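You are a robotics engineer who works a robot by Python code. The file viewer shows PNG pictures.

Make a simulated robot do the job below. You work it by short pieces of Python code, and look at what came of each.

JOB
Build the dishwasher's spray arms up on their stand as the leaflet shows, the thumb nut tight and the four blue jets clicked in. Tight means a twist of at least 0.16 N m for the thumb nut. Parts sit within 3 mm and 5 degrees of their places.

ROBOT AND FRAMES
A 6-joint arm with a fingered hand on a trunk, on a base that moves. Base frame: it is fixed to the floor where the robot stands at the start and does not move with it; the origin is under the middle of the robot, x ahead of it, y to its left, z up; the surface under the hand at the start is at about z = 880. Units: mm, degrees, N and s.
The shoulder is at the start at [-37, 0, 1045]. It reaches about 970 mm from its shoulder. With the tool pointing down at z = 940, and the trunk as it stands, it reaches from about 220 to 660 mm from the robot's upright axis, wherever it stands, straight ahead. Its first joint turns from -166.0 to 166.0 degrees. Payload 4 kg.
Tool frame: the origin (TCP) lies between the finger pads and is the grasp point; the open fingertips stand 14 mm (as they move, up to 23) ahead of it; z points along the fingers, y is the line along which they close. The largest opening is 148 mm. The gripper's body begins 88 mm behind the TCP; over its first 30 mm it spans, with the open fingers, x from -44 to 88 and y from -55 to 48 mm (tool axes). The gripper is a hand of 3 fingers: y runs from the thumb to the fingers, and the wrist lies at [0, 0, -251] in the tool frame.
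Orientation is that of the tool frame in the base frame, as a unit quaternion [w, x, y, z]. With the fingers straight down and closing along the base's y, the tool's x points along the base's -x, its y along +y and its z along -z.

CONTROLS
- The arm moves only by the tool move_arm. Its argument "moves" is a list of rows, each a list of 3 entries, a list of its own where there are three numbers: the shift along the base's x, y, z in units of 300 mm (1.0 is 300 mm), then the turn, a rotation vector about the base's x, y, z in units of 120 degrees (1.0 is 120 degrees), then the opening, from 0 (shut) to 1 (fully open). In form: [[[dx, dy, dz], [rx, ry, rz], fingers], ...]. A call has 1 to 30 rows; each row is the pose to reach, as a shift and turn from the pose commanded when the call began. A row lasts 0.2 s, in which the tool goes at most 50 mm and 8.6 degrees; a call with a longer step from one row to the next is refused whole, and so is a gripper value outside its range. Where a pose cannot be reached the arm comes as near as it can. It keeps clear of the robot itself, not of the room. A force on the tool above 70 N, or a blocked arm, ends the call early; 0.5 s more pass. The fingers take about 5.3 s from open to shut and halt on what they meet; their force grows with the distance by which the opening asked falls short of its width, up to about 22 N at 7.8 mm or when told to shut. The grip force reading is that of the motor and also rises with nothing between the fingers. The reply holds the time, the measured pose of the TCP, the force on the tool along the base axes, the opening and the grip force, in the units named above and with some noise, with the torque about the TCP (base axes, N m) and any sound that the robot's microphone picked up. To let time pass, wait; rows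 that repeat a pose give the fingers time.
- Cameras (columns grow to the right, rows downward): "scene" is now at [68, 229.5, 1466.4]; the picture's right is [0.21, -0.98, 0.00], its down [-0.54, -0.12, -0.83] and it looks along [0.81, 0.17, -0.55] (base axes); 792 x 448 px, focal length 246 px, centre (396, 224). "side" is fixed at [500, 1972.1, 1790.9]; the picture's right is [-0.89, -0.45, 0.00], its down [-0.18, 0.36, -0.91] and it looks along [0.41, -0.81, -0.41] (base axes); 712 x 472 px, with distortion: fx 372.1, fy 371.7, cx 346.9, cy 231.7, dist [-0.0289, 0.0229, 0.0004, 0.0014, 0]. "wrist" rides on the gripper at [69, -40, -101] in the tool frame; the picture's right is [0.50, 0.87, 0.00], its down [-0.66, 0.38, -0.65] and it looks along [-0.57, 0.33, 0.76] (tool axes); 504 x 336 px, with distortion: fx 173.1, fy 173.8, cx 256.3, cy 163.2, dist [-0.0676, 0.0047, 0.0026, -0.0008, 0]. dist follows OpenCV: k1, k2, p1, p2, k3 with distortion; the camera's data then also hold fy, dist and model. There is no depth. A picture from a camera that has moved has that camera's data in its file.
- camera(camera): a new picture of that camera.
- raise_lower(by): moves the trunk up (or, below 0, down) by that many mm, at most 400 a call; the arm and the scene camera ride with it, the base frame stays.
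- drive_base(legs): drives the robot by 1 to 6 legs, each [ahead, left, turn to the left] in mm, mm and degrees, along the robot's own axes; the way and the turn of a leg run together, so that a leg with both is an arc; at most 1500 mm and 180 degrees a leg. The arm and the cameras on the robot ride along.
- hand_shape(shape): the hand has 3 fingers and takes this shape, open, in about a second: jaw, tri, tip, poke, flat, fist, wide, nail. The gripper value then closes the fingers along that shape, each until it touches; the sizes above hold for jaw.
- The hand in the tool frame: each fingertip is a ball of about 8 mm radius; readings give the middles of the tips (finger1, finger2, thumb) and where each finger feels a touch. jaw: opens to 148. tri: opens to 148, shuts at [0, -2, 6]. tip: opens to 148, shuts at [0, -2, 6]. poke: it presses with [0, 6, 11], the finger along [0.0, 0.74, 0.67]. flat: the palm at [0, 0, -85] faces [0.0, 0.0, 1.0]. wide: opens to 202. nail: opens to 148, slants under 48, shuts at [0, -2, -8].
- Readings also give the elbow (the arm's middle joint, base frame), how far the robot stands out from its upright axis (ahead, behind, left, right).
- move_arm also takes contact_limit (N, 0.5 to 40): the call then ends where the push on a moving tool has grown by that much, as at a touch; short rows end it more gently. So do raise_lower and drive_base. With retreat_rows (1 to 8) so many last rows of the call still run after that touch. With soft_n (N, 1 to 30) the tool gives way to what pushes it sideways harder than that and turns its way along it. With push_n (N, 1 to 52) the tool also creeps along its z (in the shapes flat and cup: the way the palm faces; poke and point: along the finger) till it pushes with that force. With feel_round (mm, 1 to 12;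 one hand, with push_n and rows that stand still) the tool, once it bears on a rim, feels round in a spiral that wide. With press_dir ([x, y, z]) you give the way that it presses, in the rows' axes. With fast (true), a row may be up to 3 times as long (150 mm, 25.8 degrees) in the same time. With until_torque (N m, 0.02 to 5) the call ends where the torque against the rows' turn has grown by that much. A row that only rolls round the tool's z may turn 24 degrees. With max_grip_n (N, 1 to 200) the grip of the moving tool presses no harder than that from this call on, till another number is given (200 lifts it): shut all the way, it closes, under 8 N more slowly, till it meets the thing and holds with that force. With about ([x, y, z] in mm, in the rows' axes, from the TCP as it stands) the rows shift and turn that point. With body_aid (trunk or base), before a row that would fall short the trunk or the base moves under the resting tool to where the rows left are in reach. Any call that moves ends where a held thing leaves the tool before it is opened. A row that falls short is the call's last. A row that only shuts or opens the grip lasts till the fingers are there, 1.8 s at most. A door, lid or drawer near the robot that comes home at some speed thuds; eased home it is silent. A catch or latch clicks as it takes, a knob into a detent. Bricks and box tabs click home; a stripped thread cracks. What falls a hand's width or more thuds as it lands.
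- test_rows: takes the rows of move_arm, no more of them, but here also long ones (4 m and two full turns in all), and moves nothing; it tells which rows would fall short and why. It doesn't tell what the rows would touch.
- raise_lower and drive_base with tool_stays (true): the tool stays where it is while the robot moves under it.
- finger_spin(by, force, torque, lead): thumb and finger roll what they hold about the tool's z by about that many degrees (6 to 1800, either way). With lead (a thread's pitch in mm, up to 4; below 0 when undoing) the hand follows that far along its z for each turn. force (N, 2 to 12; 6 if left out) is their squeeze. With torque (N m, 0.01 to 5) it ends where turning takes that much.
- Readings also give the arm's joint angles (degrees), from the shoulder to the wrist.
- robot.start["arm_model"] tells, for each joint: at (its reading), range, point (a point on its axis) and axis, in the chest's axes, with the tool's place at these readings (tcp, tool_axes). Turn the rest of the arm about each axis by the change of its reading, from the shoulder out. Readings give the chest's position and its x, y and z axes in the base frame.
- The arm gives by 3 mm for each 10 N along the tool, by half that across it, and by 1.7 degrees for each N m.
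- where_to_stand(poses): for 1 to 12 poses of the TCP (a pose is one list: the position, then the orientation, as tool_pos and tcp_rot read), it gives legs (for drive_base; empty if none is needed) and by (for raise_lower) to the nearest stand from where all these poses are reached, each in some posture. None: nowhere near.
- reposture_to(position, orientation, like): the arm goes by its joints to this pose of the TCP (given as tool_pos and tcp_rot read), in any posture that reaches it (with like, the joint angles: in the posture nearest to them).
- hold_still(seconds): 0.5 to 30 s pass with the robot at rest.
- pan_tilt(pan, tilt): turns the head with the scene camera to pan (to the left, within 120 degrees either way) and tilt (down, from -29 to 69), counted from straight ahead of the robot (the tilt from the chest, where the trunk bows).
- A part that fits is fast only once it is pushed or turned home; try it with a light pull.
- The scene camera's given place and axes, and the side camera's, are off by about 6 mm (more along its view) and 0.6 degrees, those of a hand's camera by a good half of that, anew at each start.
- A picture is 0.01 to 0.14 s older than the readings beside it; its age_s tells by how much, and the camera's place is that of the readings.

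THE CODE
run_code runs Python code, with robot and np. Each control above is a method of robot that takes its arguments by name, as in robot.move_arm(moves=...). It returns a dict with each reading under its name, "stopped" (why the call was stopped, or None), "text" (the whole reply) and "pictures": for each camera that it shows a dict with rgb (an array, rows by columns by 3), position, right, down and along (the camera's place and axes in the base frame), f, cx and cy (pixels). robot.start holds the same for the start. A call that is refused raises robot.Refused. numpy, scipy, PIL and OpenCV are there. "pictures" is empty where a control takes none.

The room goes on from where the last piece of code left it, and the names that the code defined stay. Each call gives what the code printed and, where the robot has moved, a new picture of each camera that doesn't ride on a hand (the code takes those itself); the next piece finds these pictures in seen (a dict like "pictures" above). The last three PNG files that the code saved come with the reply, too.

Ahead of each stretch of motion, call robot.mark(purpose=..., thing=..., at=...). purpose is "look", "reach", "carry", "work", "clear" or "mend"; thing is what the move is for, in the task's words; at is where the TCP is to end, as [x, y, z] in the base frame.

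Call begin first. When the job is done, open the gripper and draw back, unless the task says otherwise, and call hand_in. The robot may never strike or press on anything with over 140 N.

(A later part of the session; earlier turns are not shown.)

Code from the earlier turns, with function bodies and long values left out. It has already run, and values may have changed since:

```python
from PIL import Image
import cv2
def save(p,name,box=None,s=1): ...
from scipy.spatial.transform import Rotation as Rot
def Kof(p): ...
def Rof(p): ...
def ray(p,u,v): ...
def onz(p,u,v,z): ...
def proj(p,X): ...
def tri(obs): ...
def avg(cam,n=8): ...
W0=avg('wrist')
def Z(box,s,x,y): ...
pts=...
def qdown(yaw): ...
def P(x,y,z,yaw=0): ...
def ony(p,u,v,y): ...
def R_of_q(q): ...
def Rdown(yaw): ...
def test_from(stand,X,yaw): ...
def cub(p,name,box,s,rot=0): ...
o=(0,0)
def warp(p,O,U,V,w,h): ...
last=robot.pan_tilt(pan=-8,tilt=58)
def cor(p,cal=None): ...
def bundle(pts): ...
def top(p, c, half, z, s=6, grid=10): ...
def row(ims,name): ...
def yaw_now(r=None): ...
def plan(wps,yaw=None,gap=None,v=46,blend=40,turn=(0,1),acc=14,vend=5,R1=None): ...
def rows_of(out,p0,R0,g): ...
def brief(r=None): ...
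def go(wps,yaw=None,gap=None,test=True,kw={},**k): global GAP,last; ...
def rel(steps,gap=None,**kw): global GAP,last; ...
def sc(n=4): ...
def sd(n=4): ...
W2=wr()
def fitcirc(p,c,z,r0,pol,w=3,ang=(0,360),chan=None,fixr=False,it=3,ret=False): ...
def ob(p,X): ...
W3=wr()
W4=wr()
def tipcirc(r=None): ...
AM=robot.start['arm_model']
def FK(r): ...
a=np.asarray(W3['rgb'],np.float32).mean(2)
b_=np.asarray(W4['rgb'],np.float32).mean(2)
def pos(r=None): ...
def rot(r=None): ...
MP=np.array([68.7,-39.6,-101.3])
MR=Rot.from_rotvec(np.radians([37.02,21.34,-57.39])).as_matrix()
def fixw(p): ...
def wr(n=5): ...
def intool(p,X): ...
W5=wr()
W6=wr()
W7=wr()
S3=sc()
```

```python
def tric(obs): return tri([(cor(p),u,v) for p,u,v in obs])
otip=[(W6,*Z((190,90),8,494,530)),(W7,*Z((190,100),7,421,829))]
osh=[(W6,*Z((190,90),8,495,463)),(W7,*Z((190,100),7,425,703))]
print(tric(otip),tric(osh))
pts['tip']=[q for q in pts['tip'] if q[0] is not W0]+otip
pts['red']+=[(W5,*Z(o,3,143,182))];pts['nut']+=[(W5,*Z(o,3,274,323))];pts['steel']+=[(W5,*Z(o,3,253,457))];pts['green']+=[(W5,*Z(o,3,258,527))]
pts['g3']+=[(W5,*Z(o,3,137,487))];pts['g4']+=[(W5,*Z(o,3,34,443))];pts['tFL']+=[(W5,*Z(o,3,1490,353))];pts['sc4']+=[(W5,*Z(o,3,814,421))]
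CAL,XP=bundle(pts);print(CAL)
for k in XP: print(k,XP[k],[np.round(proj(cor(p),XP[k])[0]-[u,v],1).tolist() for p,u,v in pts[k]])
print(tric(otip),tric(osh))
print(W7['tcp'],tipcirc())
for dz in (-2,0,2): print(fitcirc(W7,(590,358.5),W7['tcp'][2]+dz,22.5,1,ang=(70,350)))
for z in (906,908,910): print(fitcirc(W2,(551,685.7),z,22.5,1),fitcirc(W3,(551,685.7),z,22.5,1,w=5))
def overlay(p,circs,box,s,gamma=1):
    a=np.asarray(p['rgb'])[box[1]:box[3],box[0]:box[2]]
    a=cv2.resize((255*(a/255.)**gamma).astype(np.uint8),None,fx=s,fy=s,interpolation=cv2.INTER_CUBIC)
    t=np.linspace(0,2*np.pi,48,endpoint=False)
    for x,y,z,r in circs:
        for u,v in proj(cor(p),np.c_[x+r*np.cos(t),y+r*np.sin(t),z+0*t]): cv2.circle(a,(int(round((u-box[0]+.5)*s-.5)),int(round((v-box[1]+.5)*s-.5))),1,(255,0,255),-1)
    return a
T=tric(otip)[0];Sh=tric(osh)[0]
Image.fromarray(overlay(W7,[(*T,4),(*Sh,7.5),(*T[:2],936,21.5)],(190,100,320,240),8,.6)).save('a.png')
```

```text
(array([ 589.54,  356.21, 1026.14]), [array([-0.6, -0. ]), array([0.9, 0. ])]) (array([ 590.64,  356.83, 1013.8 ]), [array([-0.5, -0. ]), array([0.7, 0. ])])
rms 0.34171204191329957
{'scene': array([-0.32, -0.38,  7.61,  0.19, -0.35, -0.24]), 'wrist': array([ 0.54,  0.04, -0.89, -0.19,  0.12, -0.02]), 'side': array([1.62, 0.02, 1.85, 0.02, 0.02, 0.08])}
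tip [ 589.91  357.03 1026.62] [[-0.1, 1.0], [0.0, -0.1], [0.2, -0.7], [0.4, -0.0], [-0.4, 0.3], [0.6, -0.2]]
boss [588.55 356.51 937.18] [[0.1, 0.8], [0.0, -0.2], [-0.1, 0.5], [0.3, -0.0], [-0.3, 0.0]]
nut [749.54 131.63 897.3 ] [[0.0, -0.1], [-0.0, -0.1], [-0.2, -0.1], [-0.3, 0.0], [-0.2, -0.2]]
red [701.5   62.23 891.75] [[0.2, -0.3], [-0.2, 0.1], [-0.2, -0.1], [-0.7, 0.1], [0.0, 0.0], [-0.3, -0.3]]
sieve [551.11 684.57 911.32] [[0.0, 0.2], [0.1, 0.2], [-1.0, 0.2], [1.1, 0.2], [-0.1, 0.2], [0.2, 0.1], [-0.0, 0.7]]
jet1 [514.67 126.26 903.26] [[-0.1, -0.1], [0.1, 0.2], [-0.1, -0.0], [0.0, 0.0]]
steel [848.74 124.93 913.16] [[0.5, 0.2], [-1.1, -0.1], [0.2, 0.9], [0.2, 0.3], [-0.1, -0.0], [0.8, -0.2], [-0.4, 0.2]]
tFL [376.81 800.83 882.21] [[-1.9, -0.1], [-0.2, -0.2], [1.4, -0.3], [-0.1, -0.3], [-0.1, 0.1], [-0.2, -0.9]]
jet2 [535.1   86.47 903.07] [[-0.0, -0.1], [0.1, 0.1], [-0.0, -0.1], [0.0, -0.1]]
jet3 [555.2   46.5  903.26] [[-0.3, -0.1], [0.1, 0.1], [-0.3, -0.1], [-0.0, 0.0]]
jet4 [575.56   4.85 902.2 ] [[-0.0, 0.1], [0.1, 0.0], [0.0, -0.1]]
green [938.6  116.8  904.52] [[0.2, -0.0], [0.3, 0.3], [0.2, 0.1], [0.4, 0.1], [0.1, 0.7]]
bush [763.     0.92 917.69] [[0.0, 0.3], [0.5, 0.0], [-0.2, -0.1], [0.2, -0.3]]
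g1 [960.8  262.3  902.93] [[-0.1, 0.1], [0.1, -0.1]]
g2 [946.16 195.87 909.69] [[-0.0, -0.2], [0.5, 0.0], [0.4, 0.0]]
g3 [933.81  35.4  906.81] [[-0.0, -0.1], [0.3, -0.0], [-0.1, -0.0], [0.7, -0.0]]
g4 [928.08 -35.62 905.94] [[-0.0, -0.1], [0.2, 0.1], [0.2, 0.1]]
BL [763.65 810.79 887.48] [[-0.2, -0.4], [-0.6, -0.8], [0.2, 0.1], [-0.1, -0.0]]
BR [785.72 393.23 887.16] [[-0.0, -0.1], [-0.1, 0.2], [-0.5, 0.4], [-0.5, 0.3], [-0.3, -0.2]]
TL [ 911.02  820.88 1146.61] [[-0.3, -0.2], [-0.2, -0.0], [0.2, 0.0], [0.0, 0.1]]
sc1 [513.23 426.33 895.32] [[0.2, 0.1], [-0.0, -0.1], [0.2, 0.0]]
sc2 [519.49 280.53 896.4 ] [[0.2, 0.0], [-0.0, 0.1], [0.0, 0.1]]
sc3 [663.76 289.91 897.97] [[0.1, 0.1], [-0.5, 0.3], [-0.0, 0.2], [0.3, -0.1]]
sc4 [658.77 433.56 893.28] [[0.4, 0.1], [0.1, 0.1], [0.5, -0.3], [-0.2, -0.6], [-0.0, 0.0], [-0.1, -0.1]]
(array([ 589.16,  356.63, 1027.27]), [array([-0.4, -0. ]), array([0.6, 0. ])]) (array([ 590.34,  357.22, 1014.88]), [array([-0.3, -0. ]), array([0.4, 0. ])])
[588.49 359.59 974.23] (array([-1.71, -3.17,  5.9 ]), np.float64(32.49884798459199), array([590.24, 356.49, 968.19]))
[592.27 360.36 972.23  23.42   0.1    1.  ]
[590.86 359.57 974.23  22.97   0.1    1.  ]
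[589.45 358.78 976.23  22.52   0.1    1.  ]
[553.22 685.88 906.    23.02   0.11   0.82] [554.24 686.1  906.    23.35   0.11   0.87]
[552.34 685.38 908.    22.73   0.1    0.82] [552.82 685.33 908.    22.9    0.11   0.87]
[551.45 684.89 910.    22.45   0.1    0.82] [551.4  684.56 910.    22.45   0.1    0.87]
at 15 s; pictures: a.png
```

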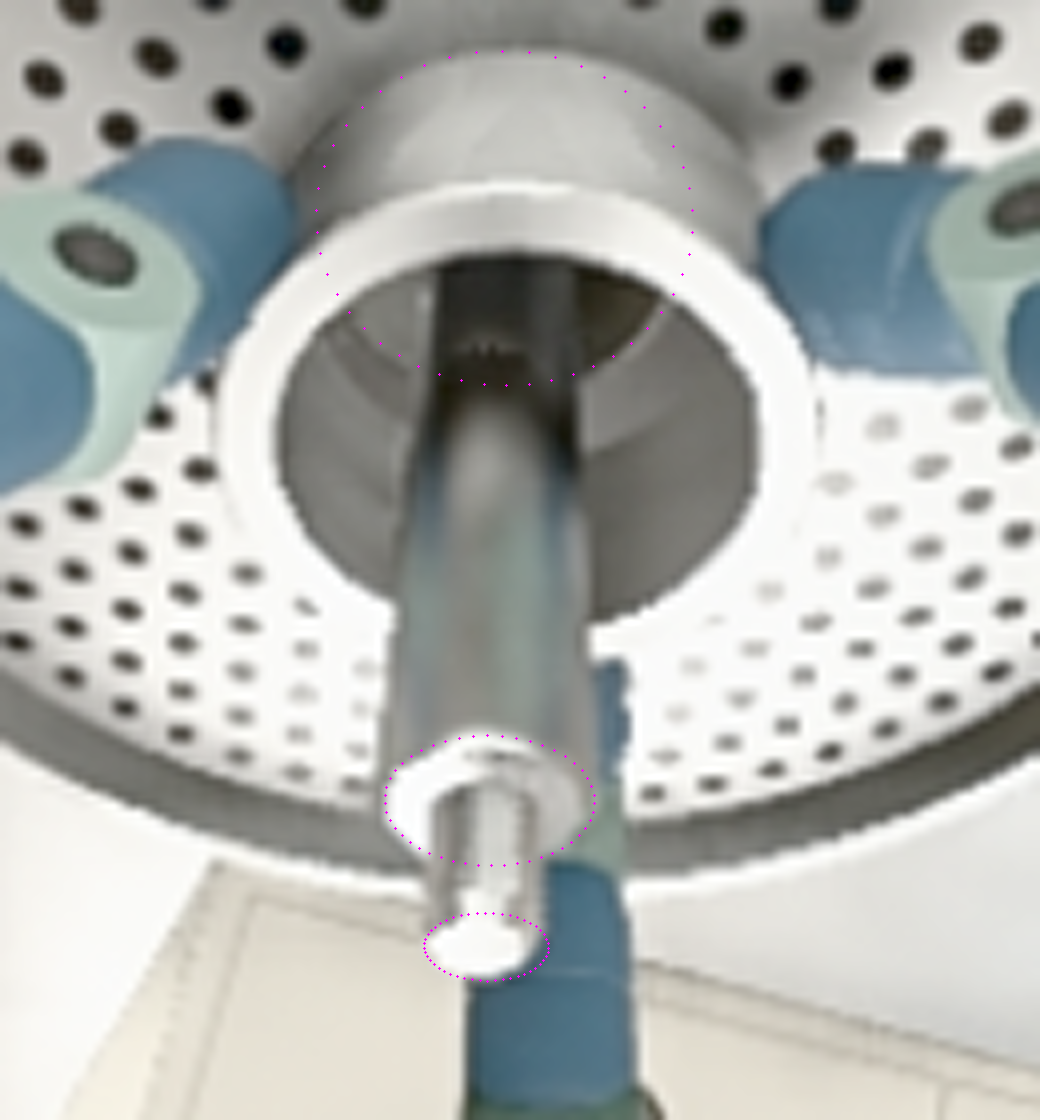

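```python
rel([[0.4,-2.0,-3],[0.4,-2.0,-8],[0.4,-2.0,-12],[0.4,-2.0,-16],[0.4,-2.0,-21],[0.4,-2.0,-26],[0.4,-2.0,-29.5]],contact_limit=6)
W8=wr();save(W8,'a.png',None,3);print(pos())
```

```text
time: 16.8 | tool_pos: [589.9, 358.5, 943.8] | tcp_rot: [0.0, -0.002, 1.0, 0.002] | ft_force: [-0.3, 0.3, -2.7] | torque: [0.03, 0.02, -0.01] | finger_gap: 50.0 | finger_force: 21.9 | fingertips: [[25.3, 14.9, 5.1], [-28.1, 15.8, 6.5], [0.4, -35.6, 6.1]] | touch: [[20.6, 13.0, 5.6], [-23.2, 12.4, 5.8], [1.2, -30.0, 6.2]] | joint angles: [-9.8, -7.0, 0.0, 132.7, -2.1, 44.1, -75.0] | joints allow a turn about the tool's z of: [240.0, -90.0] | yaw 0.4 | STOP: None
[589.62 357.95 944.95]
at 17 s; pictures: scene, side, a.png
```

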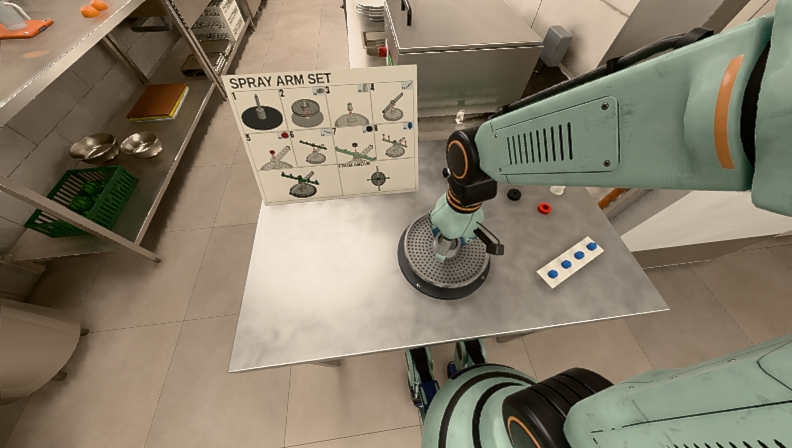

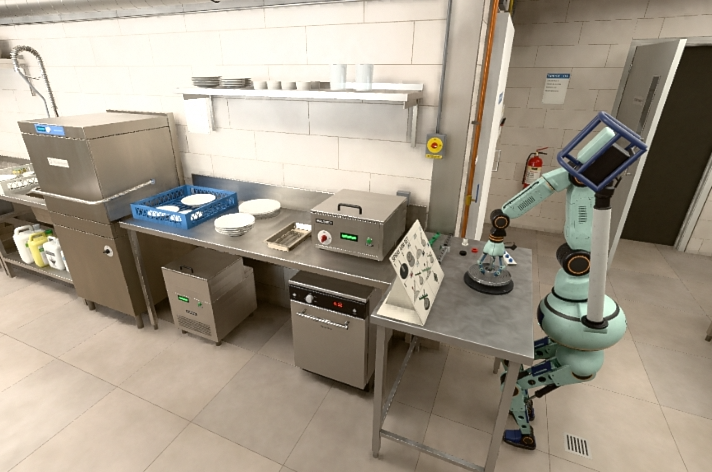

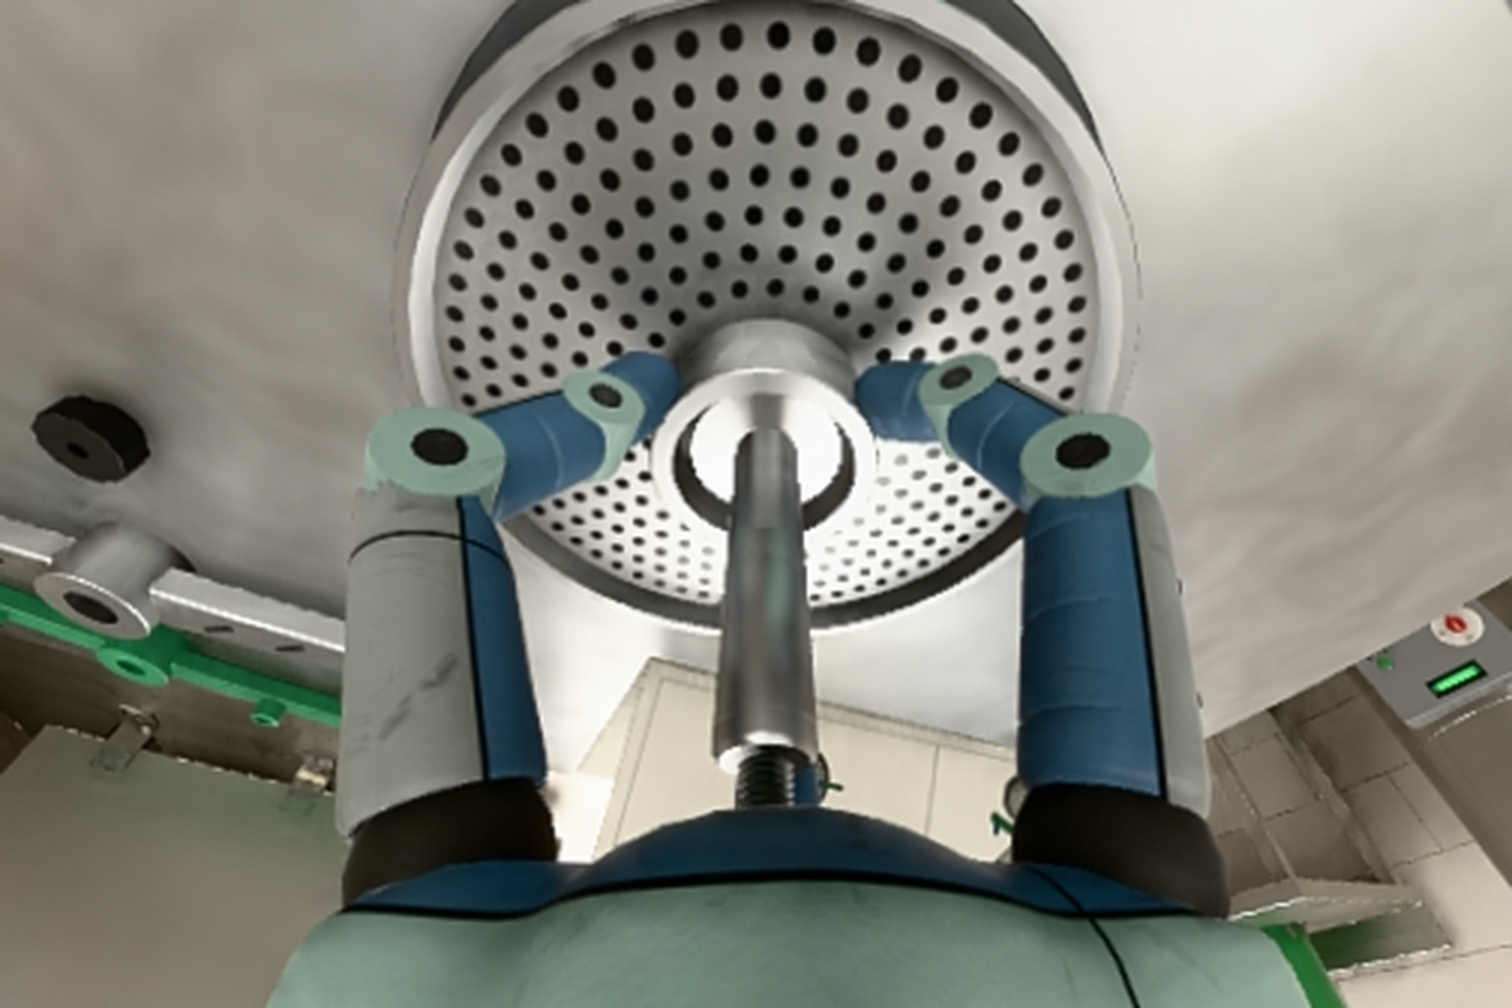

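```python
robot.mark(purpose='clear',thing='strainer',at=[590,358,1055])
rel([[0,0,0]],gap=60)
W9=wr()
robot.mark(purpose='reach',thing='white bush',at=[763,1,912])
go([[589.6,358,1085],[745,40,1010],[763,1,985],[763,1,955]],yaw=0,gap=50,blend=[35,60,20])
W10=wr();save(W9,'a.png',None,2);save(W10,'b.png',None,3)
row([top(W10,(763,1),30,z,8) for z in (884,914,918)],'c.png')
```

```text
time: 17.8 | tool_pos: [588.2, 357.5, 944.8] | tcp_rot: [0.0, -0.002, 1.0, 0.002] | ft_force: [-0.3, -0.2, 0.1] | mean force: [-0.31, 0.05, -1.29] | torque: [0.02, -0.02, 0.0] | finger_gap: 58.8 | finger_force: 0.0 | fingertips: [[31.6, 18.3, 5.6], [-32.5, 19.3, 6.1], [-0.2, -37.7, 5.7]] | joint angles: [-9.8, -7.2, 0.0, 132.9, -2.2, 44.0, -74.9] | joints allow a turn about the tool's z of: [240.0, -90.0] | yaw 0.3 | STOP: None
time: 21.3 | tool_pos: [764.7, 0.4, 954.4] | tcp_rot: [-0.003, 0.001, 1.0, 0.001] | ft_force: [-0.8, 0.3, 0.1] | torque: [0.0, 0.05, -0.04] | finger_gap: 49.7 | finger_force: 0.0 | fingertips: [[28.0, 15.3, 6.3], [-28.1, 16.5, 6.4], [-0.4, -33.5, 5.7]] | joint angles: [36.2, 26.2, 0.0, 82.9, 6.7, 63.0, -124.5] | joints allow a turn about the tool's z of: [290.0, -40.0] | yaw -0.1 | STOP: None
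at 21 s; pictures: scene, side, a.png, b.png, c.png
```

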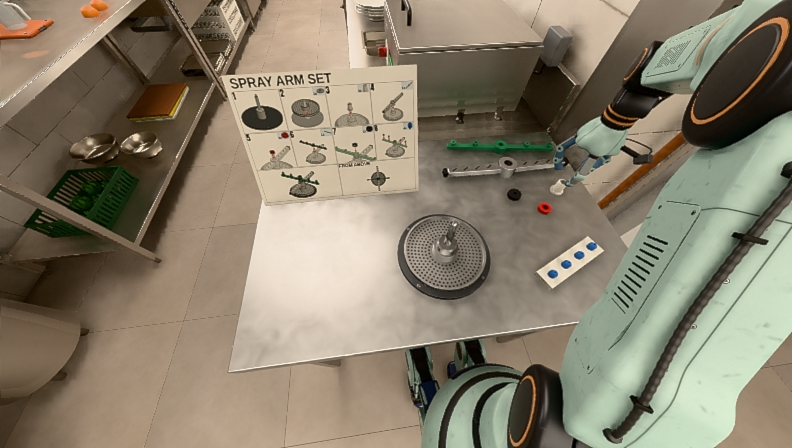

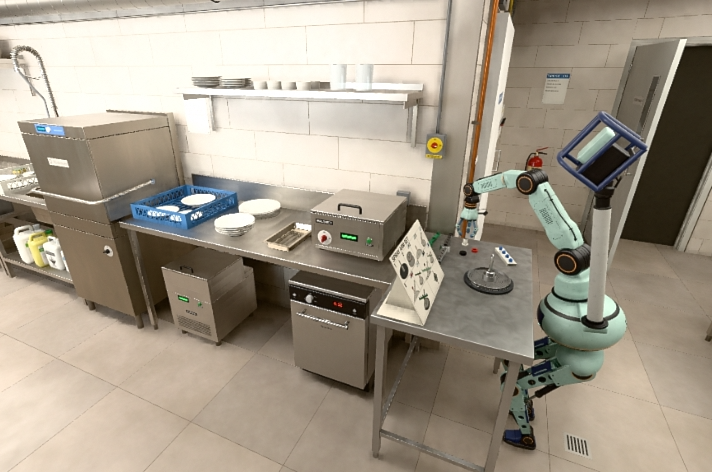

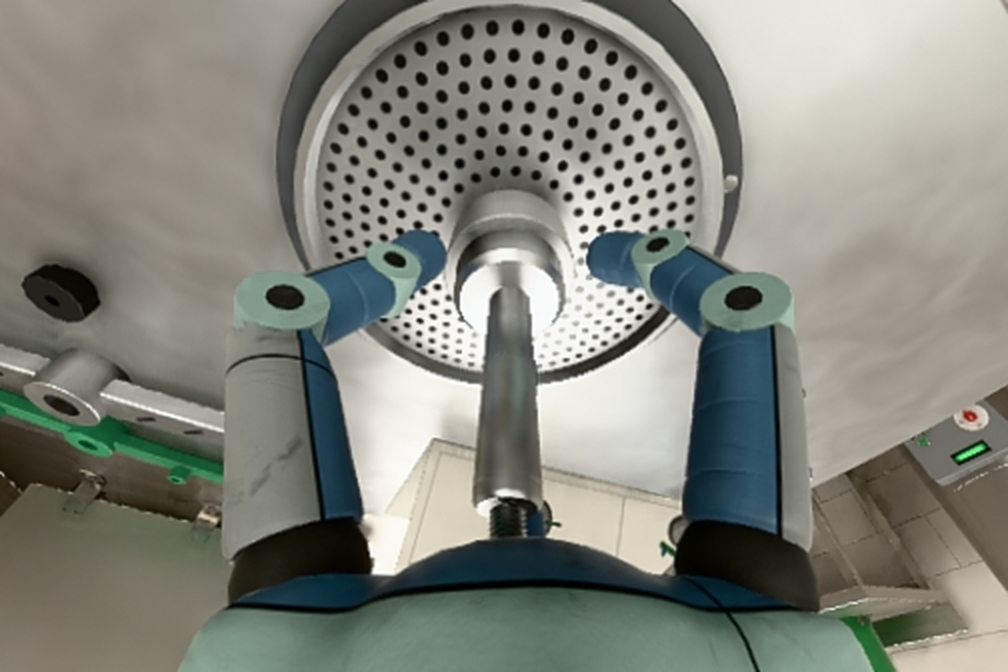

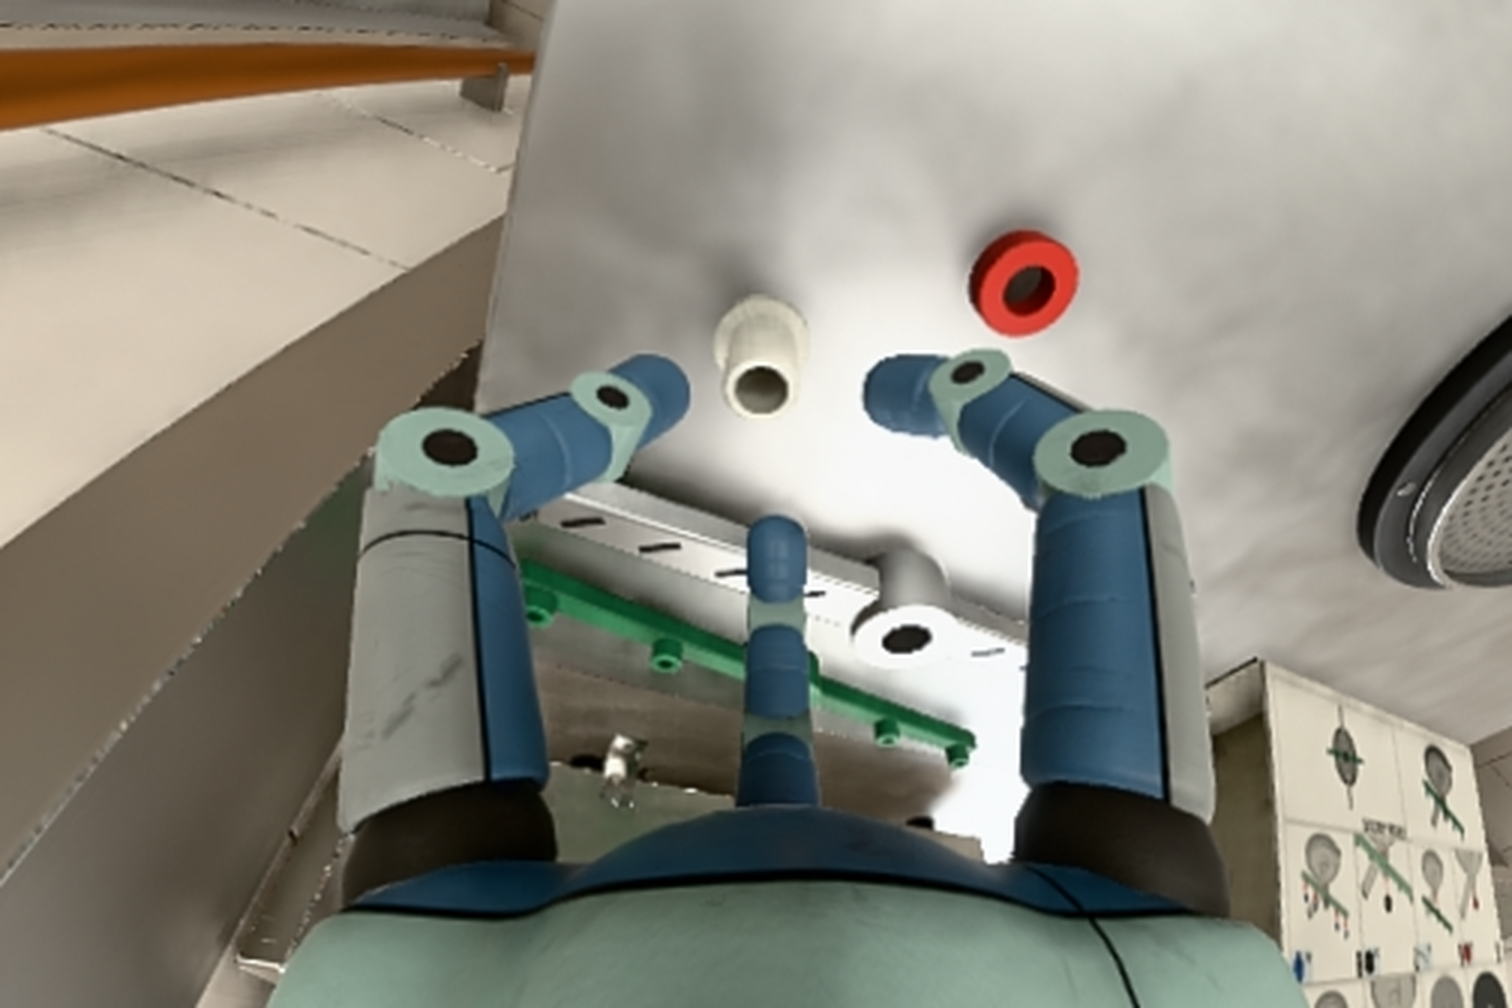

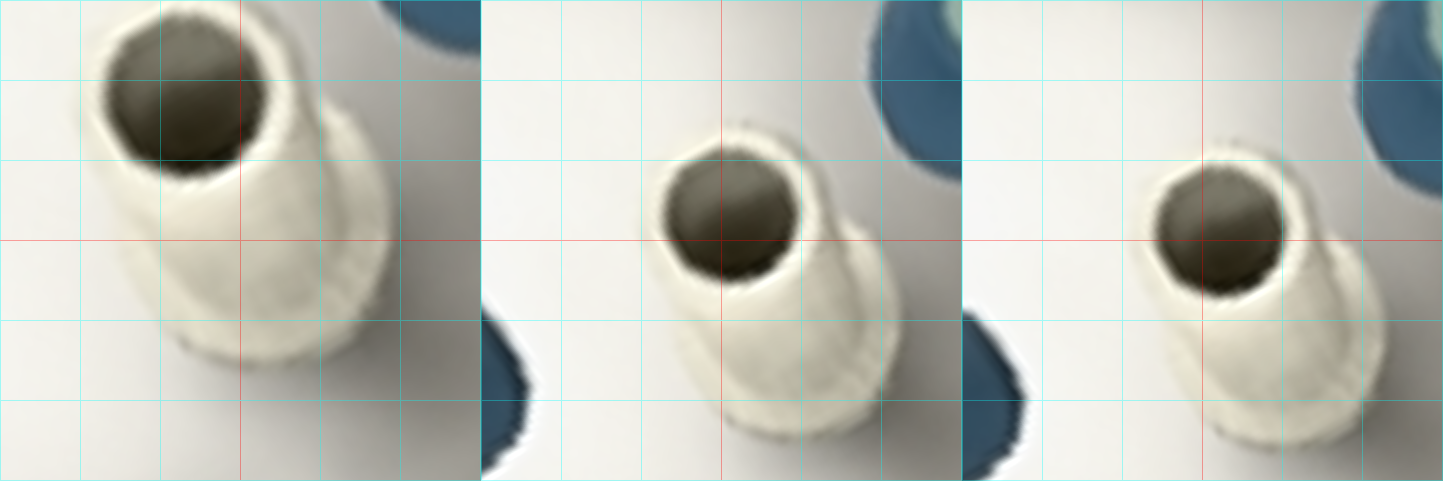

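```python
for p,zs in ((W3,(888,891,894)),(W8,(924,927,930)),(W9,(896,899,902))):
    for z in zs: print(fitcirc(p,p['tcp'],z,90,0,w=3,ang=(140,280)))
go([[764.3,-1.5,910]],yaw=0,gap=38,v=25)
W11=wr()
rel([[0,0,0]],gap=0)
W12=wr();cub(W12,'a.png',(190,100,320,220),8)
for z in (915,917,919): print(fitcirc(W10,(764.5,-1.3),z,8.2,1),fitcirc(W11,(764.5,-1.3),z,8.2,1,w=4),intool(W12,fitcirc(W12,(764.5,-1.3),z,8.2,1,w=4)))
print(tipcirc(),W12['tcp'])
```

```text
[551.07 687.08 888.    91.56   0.18   0.91]
[549.33 686.08 891.    89.34   0.18   0.91]
[547.64 685.09 894.    87.11   0.18   0.91]
[589.22 359.63 924.    91.25   0.11   0.71]
[587.8  358.8  927.    89.3    0.11   0.74]
[587.21 358.7  930.    88.29   0.22   0.86]
[588.28 356.02 896.    89.81   0.3    1.  ]
[588.65 358.1  899.    91.08   0.09   0.86]
[587.3  357.3  902.    89.28   0.08   0.86]
time: 22.6 | tool_pos: [764.0, -0.6, 908.7] | tcp_rot: [0.001, 0.0, 1.0, 0.001] | ft_force: [0.8, -0.6, -0.4] | torque: [-0.01, -0.01, -0.06] | finger_gap: 38.4 | finger_force: 0.0 | fingertips: [[22.5, 12.9, 6.1], [-22.1, 13.3, 6.7], [0.6, -26.8, 4.9]] | joint angles: [35.9, 29.2, 0.0, 85.8, 7.4, 56.8, -125.2] | joints allow a turn about the tool's z of: [290.0, -40.0] | yaw -0.1 | STOP: None
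time: 23.9 | tool_pos: [764.1, -0.6, 908.9] | tcp_rot: [0.001, 0.0, 1.0, 0.0] | ft_force: [-0.1, 0.1, 0.1] | mean force: [0.15, 0.12, 0.22] | torque: [0.01, 0.02, 0.02] | finger_gap: 19.7 | finger_force: 15.4 | fingertips: [[14.9, 8.3, 5.3], [-13.3, 6.7, 6.2], [0.3, -17.8, 5.6]] | touch: [[10.1, 6.2, 6.4], [-8.4, 5.0, 5.8], [-0.6, -13.0, 4.7]] | joint angles: [35.9, 29.1, 0.0, 85.8, 7.4, 56.7, -125.2] | joints allow a turn about the tool's z of: [290.0, -40.0] | yaw -0.1 | STOP: None
[765.6   -0.42 915.     8.31   0.1    1.  ] [765.79   0.23 915.     8.39   0.06   1.  ] [ 0.17  1.37 -4.96]
[764.6   -0.95 917.     8.2    0.1    1.  ] [764.3   -0.62 917.     8.21   0.06   1.  ] [ 1.61  0.53 -6.97]
[763.61  -1.48 919.     8.08   0.1    1.  ] [762.8   -1.47 919.     8.04   0.06   1.  ] [ 3.03 -0.32 -8.97]
(array([ 1.29, -1.22,  5.7 ]), np.float64(16.606807799655062), array([763.13,  -2.38, 904.45])) [764.23  -1.27 910.04]
at 24 s; pictures: scene, side, a.png
```

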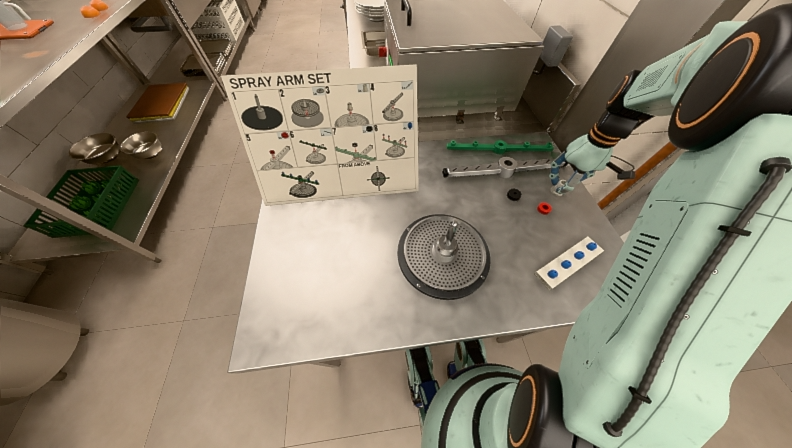

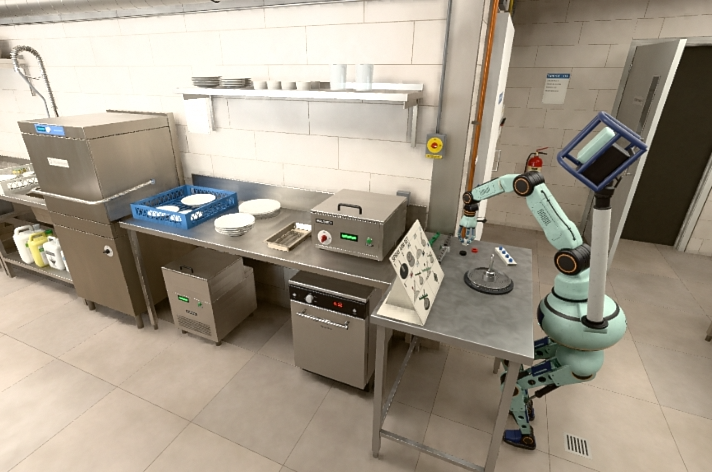

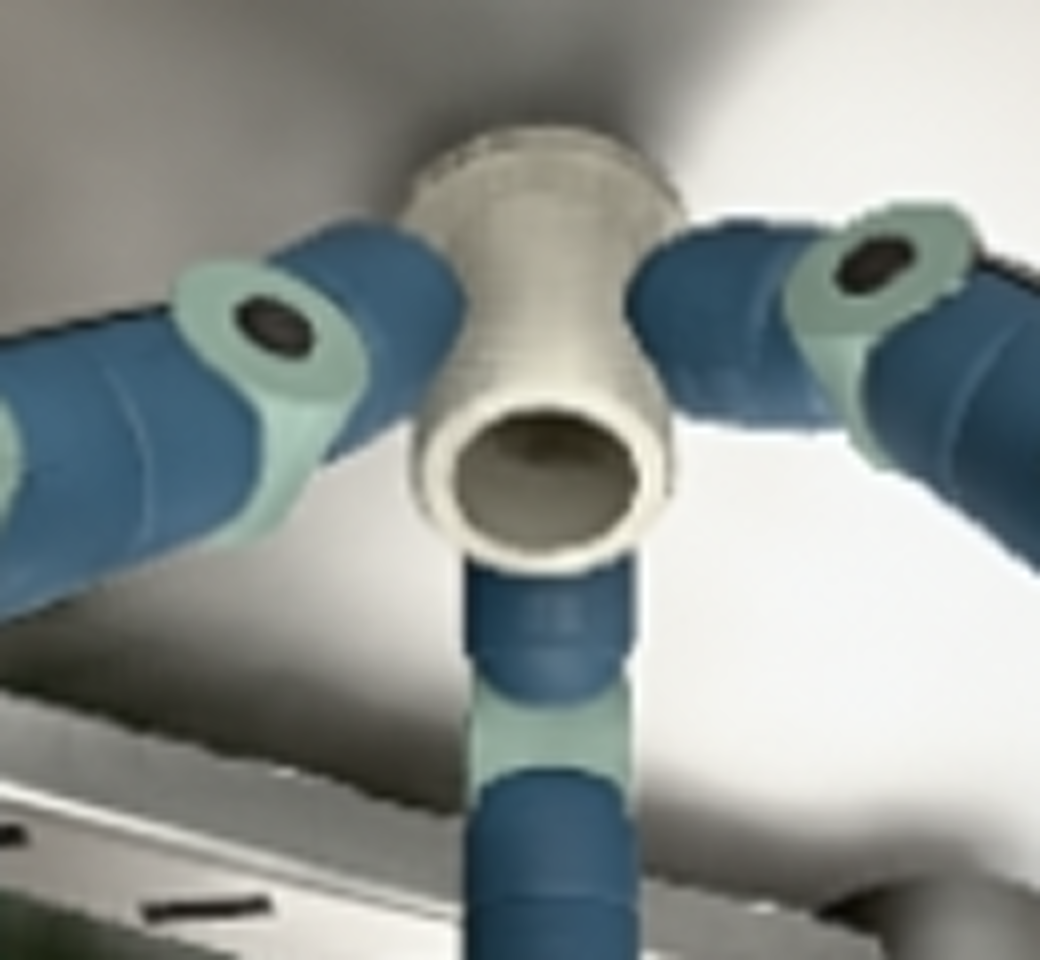

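```python
robot.mark(purpose='carry',thing='white bush',at=[591,356,966])
go([[764.3,-1.4,985],[640,255,1085],[591.2,356.3,1085],[591.2,356.3,1062]],yaw=0,blend=[40,60,15])
W13=wr();print(W13['tcp'],np.degrees((rot()*Rdown(0).inv()).as_rotvec()))
t=W13['tcp'];h=fitcirc(W13,t,t[2]+6.5,8.2,1,w=4);print(h)
print(fitcirc(W13,t,t[2]-28,17,-1,w=3,ang=(130,290)),fitcirc(W12,W12['tcp'],882,17,-1,w=3,ang=(160,260)),fitcirc(W10,W12['tcp'],882,17,-1,w=3,ang=(160,260)))
Image.fromarray(overlay(W13,[h[:4],(*h[:2],t[2]-28,17),(590,357,937,21.5),(590,357,937,7.5),(590,357,980,7.5)],(190,50,320,190),8,1)).save('a.png')
```

```text
time: 27.2 | tool_pos: [590.1, 356.3, 1060.8] | tcp_rot: [0.001, 0.0, 1.0, 0.0] | ft_force: [0.7, -0.5, -1.0] | torque: [0.05, 0.0, 0.05] | finger_gap: 20.2 | finger_force: 15.7 | fingertips: [[13.8, 8.2, 4.7], [-13.3, 6.7, 6.2], [0.3, -17.8, 5.6]] | touch: [[9.5, 5.9, 4.7], [-9.6, 5.2, 6.2], [0.0, -14.0, 4.2]] | joint angles: [-10.5, -16.5, 0.0, 121.0, -2.1, 65.2, -74.4] | joints allow a turn about the tool's z of: [240.0, -90.0] | yaw -0.2 | STOP: None
[ 590.5   356.36 1061.67] [-0.   -0.1  -0.17]
[ 589.76  357.23 1068.17    8.36    0.06    1.  ]
[ 589.12  357.2  1033.67   17.97    0.1     0.42] [762.23  -1.28 882.    17.03   0.06   0.92] [765.27  -0.88 882.    16.38   0.06   1.  ]
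at 27 s; pictures: scene, side, a.png
```

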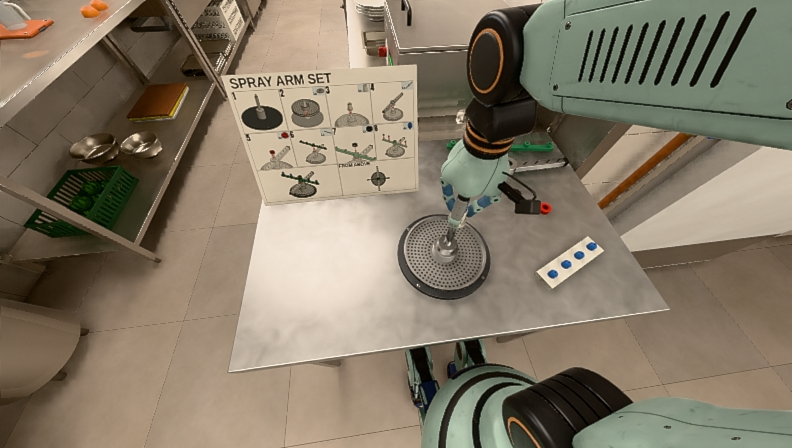

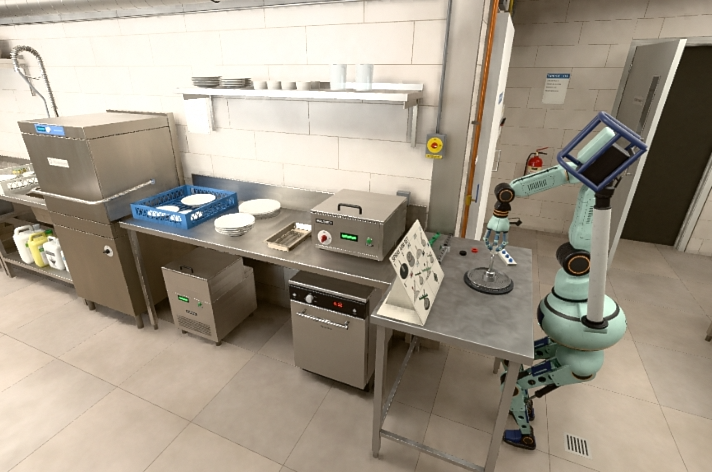

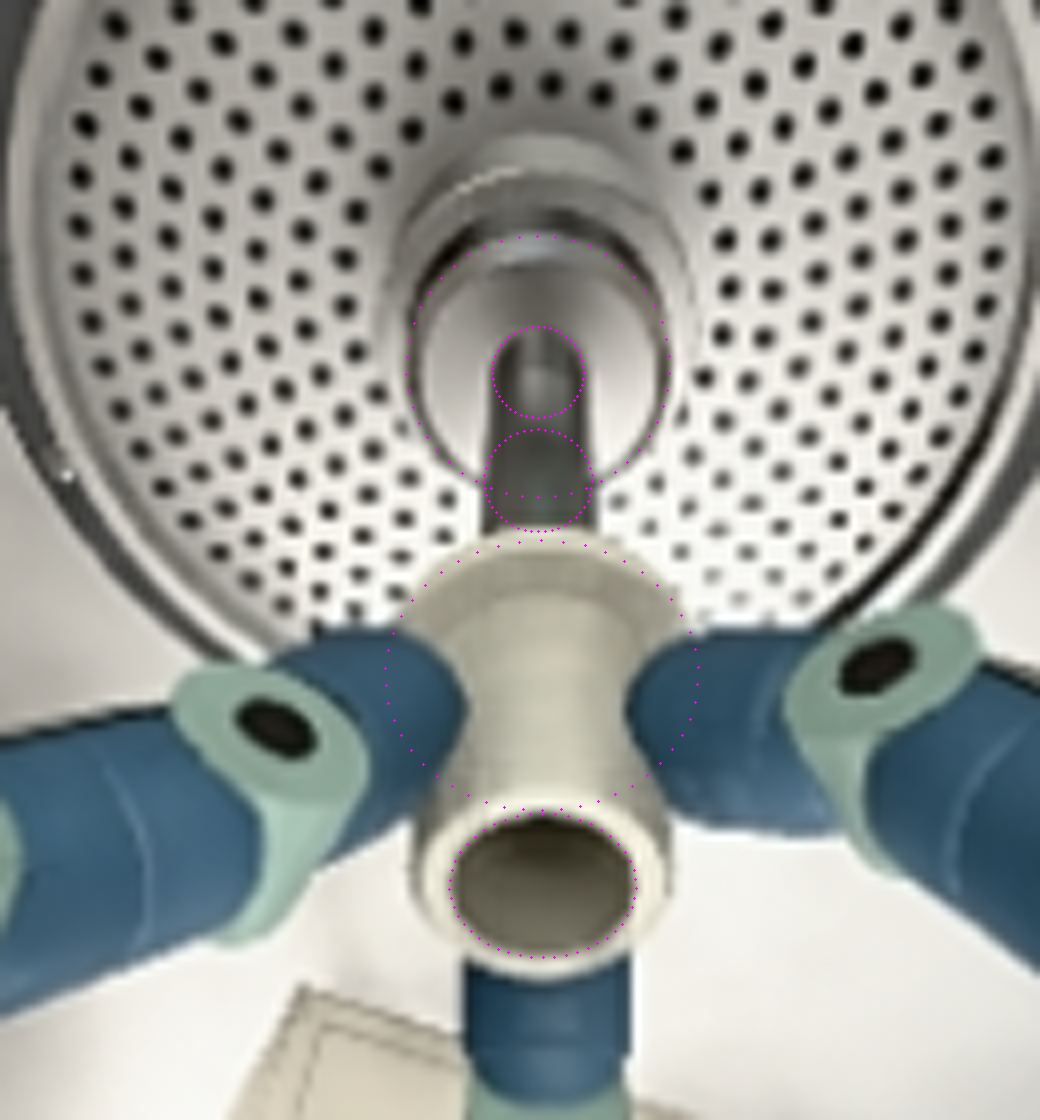

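```python
ims=[]
for p in (W11,W12,W13):
    t=p['tcp'];h=fitcirc(p,t,t[2]+6.5,8.2,1,w=4);f=fitcirc(p,t,t[2]-28,17,-1,w=3,ang=(160,260),fixr=True)
    print(intool(p,h),h[3],intool(p,f),f[3:])
    ims.append(overlay(p,[h[:4],(*h[:2],t[2]-28,17)],(230,105,285,180),10))
row(ims,'a.png')
```

```text
[-1.55  0.93 -6.5 ] 8.31590201654967 [-2.56  1.37 28.  ] [17.    0.11  1.  ]
[ 1.28  0.72 -6.5 ] 8.359125393563223 [ 2.15 -0.05 27.99] [17.    0.06  0.88]
[ 0.73  0.87 -6.5 ] 8.361936448615062 [ 1.13 -1.9  28.  ] [17.    0.31  0.64]
at 27 s; pictures: a.png
```

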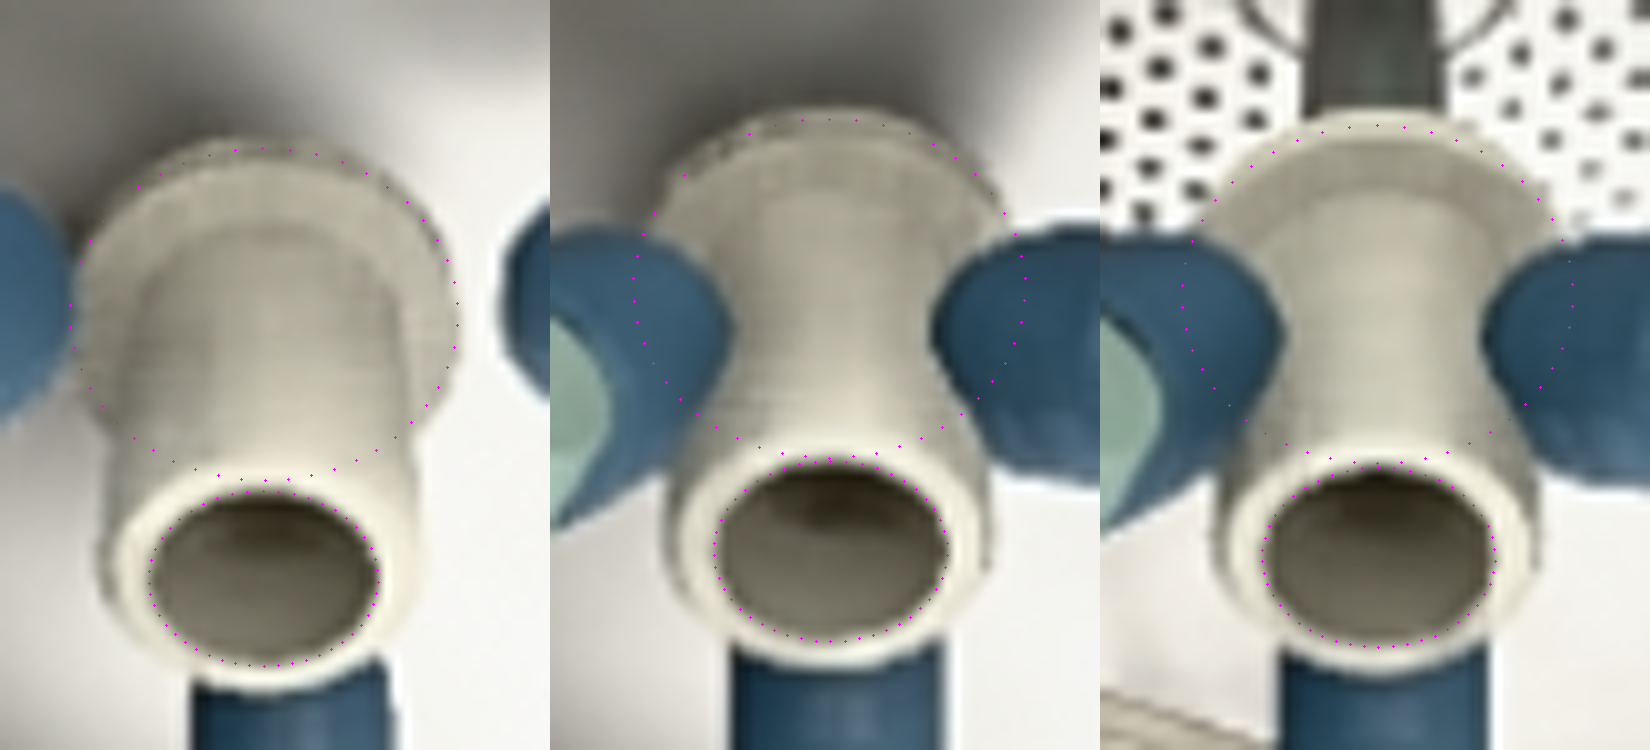

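```python
def down(dx,dy,dz,step=5,lim=5,**kw):
    n=int(np.ceil(abs(dz)/step))
    return rel([[dx,dy,dz*(i+1)/n] for i in range(n)],contact_limit=lim,**kw)
down(0.6,0,-99,lim=5)
W14=wr();save(W14,'a.png',None,3);print(pos())
```

```text
time: 31.9 | tool_pos: [591.5, 356.4, 968.2] | tcp_rot: [0.001, 0.0, 1.0, 0.0] | ft_force: [-0.8, -0.2, 1.8] | torque: [-0.03, 0.02, 0.0] | finger_gap: 20.5 | finger_force: 18.6 | fingertips: [[13.8, 8.2, 4.7], [-14.1, 7.2, 5.1], [0.3, -17.8, 5.6]] | touch: [[9.9, 6.2, 5.6], [-8.8, 4.7, 5.0], [0.4, -12.8, 5.2]] | joint angles: [-9.9, -9.3, 0.0, 130.6, -2.4, 48.4, -74.4] | joints allow a turn about the tool's z of: [240.0, -90.0] | stopped in row 20: the force on the tool changed by as much as was asked; the commanded pose now lies on the row's line, as far along as the tool got | yaw -0.0 | STOP: stopped in row 20: the force on the tool changed by as much as was asked; the commanded pose now lies on the row's line, as far along as the tool got
[591.48 356.63 968.42]
at 32 s; pictures: scene, side, a.png
```

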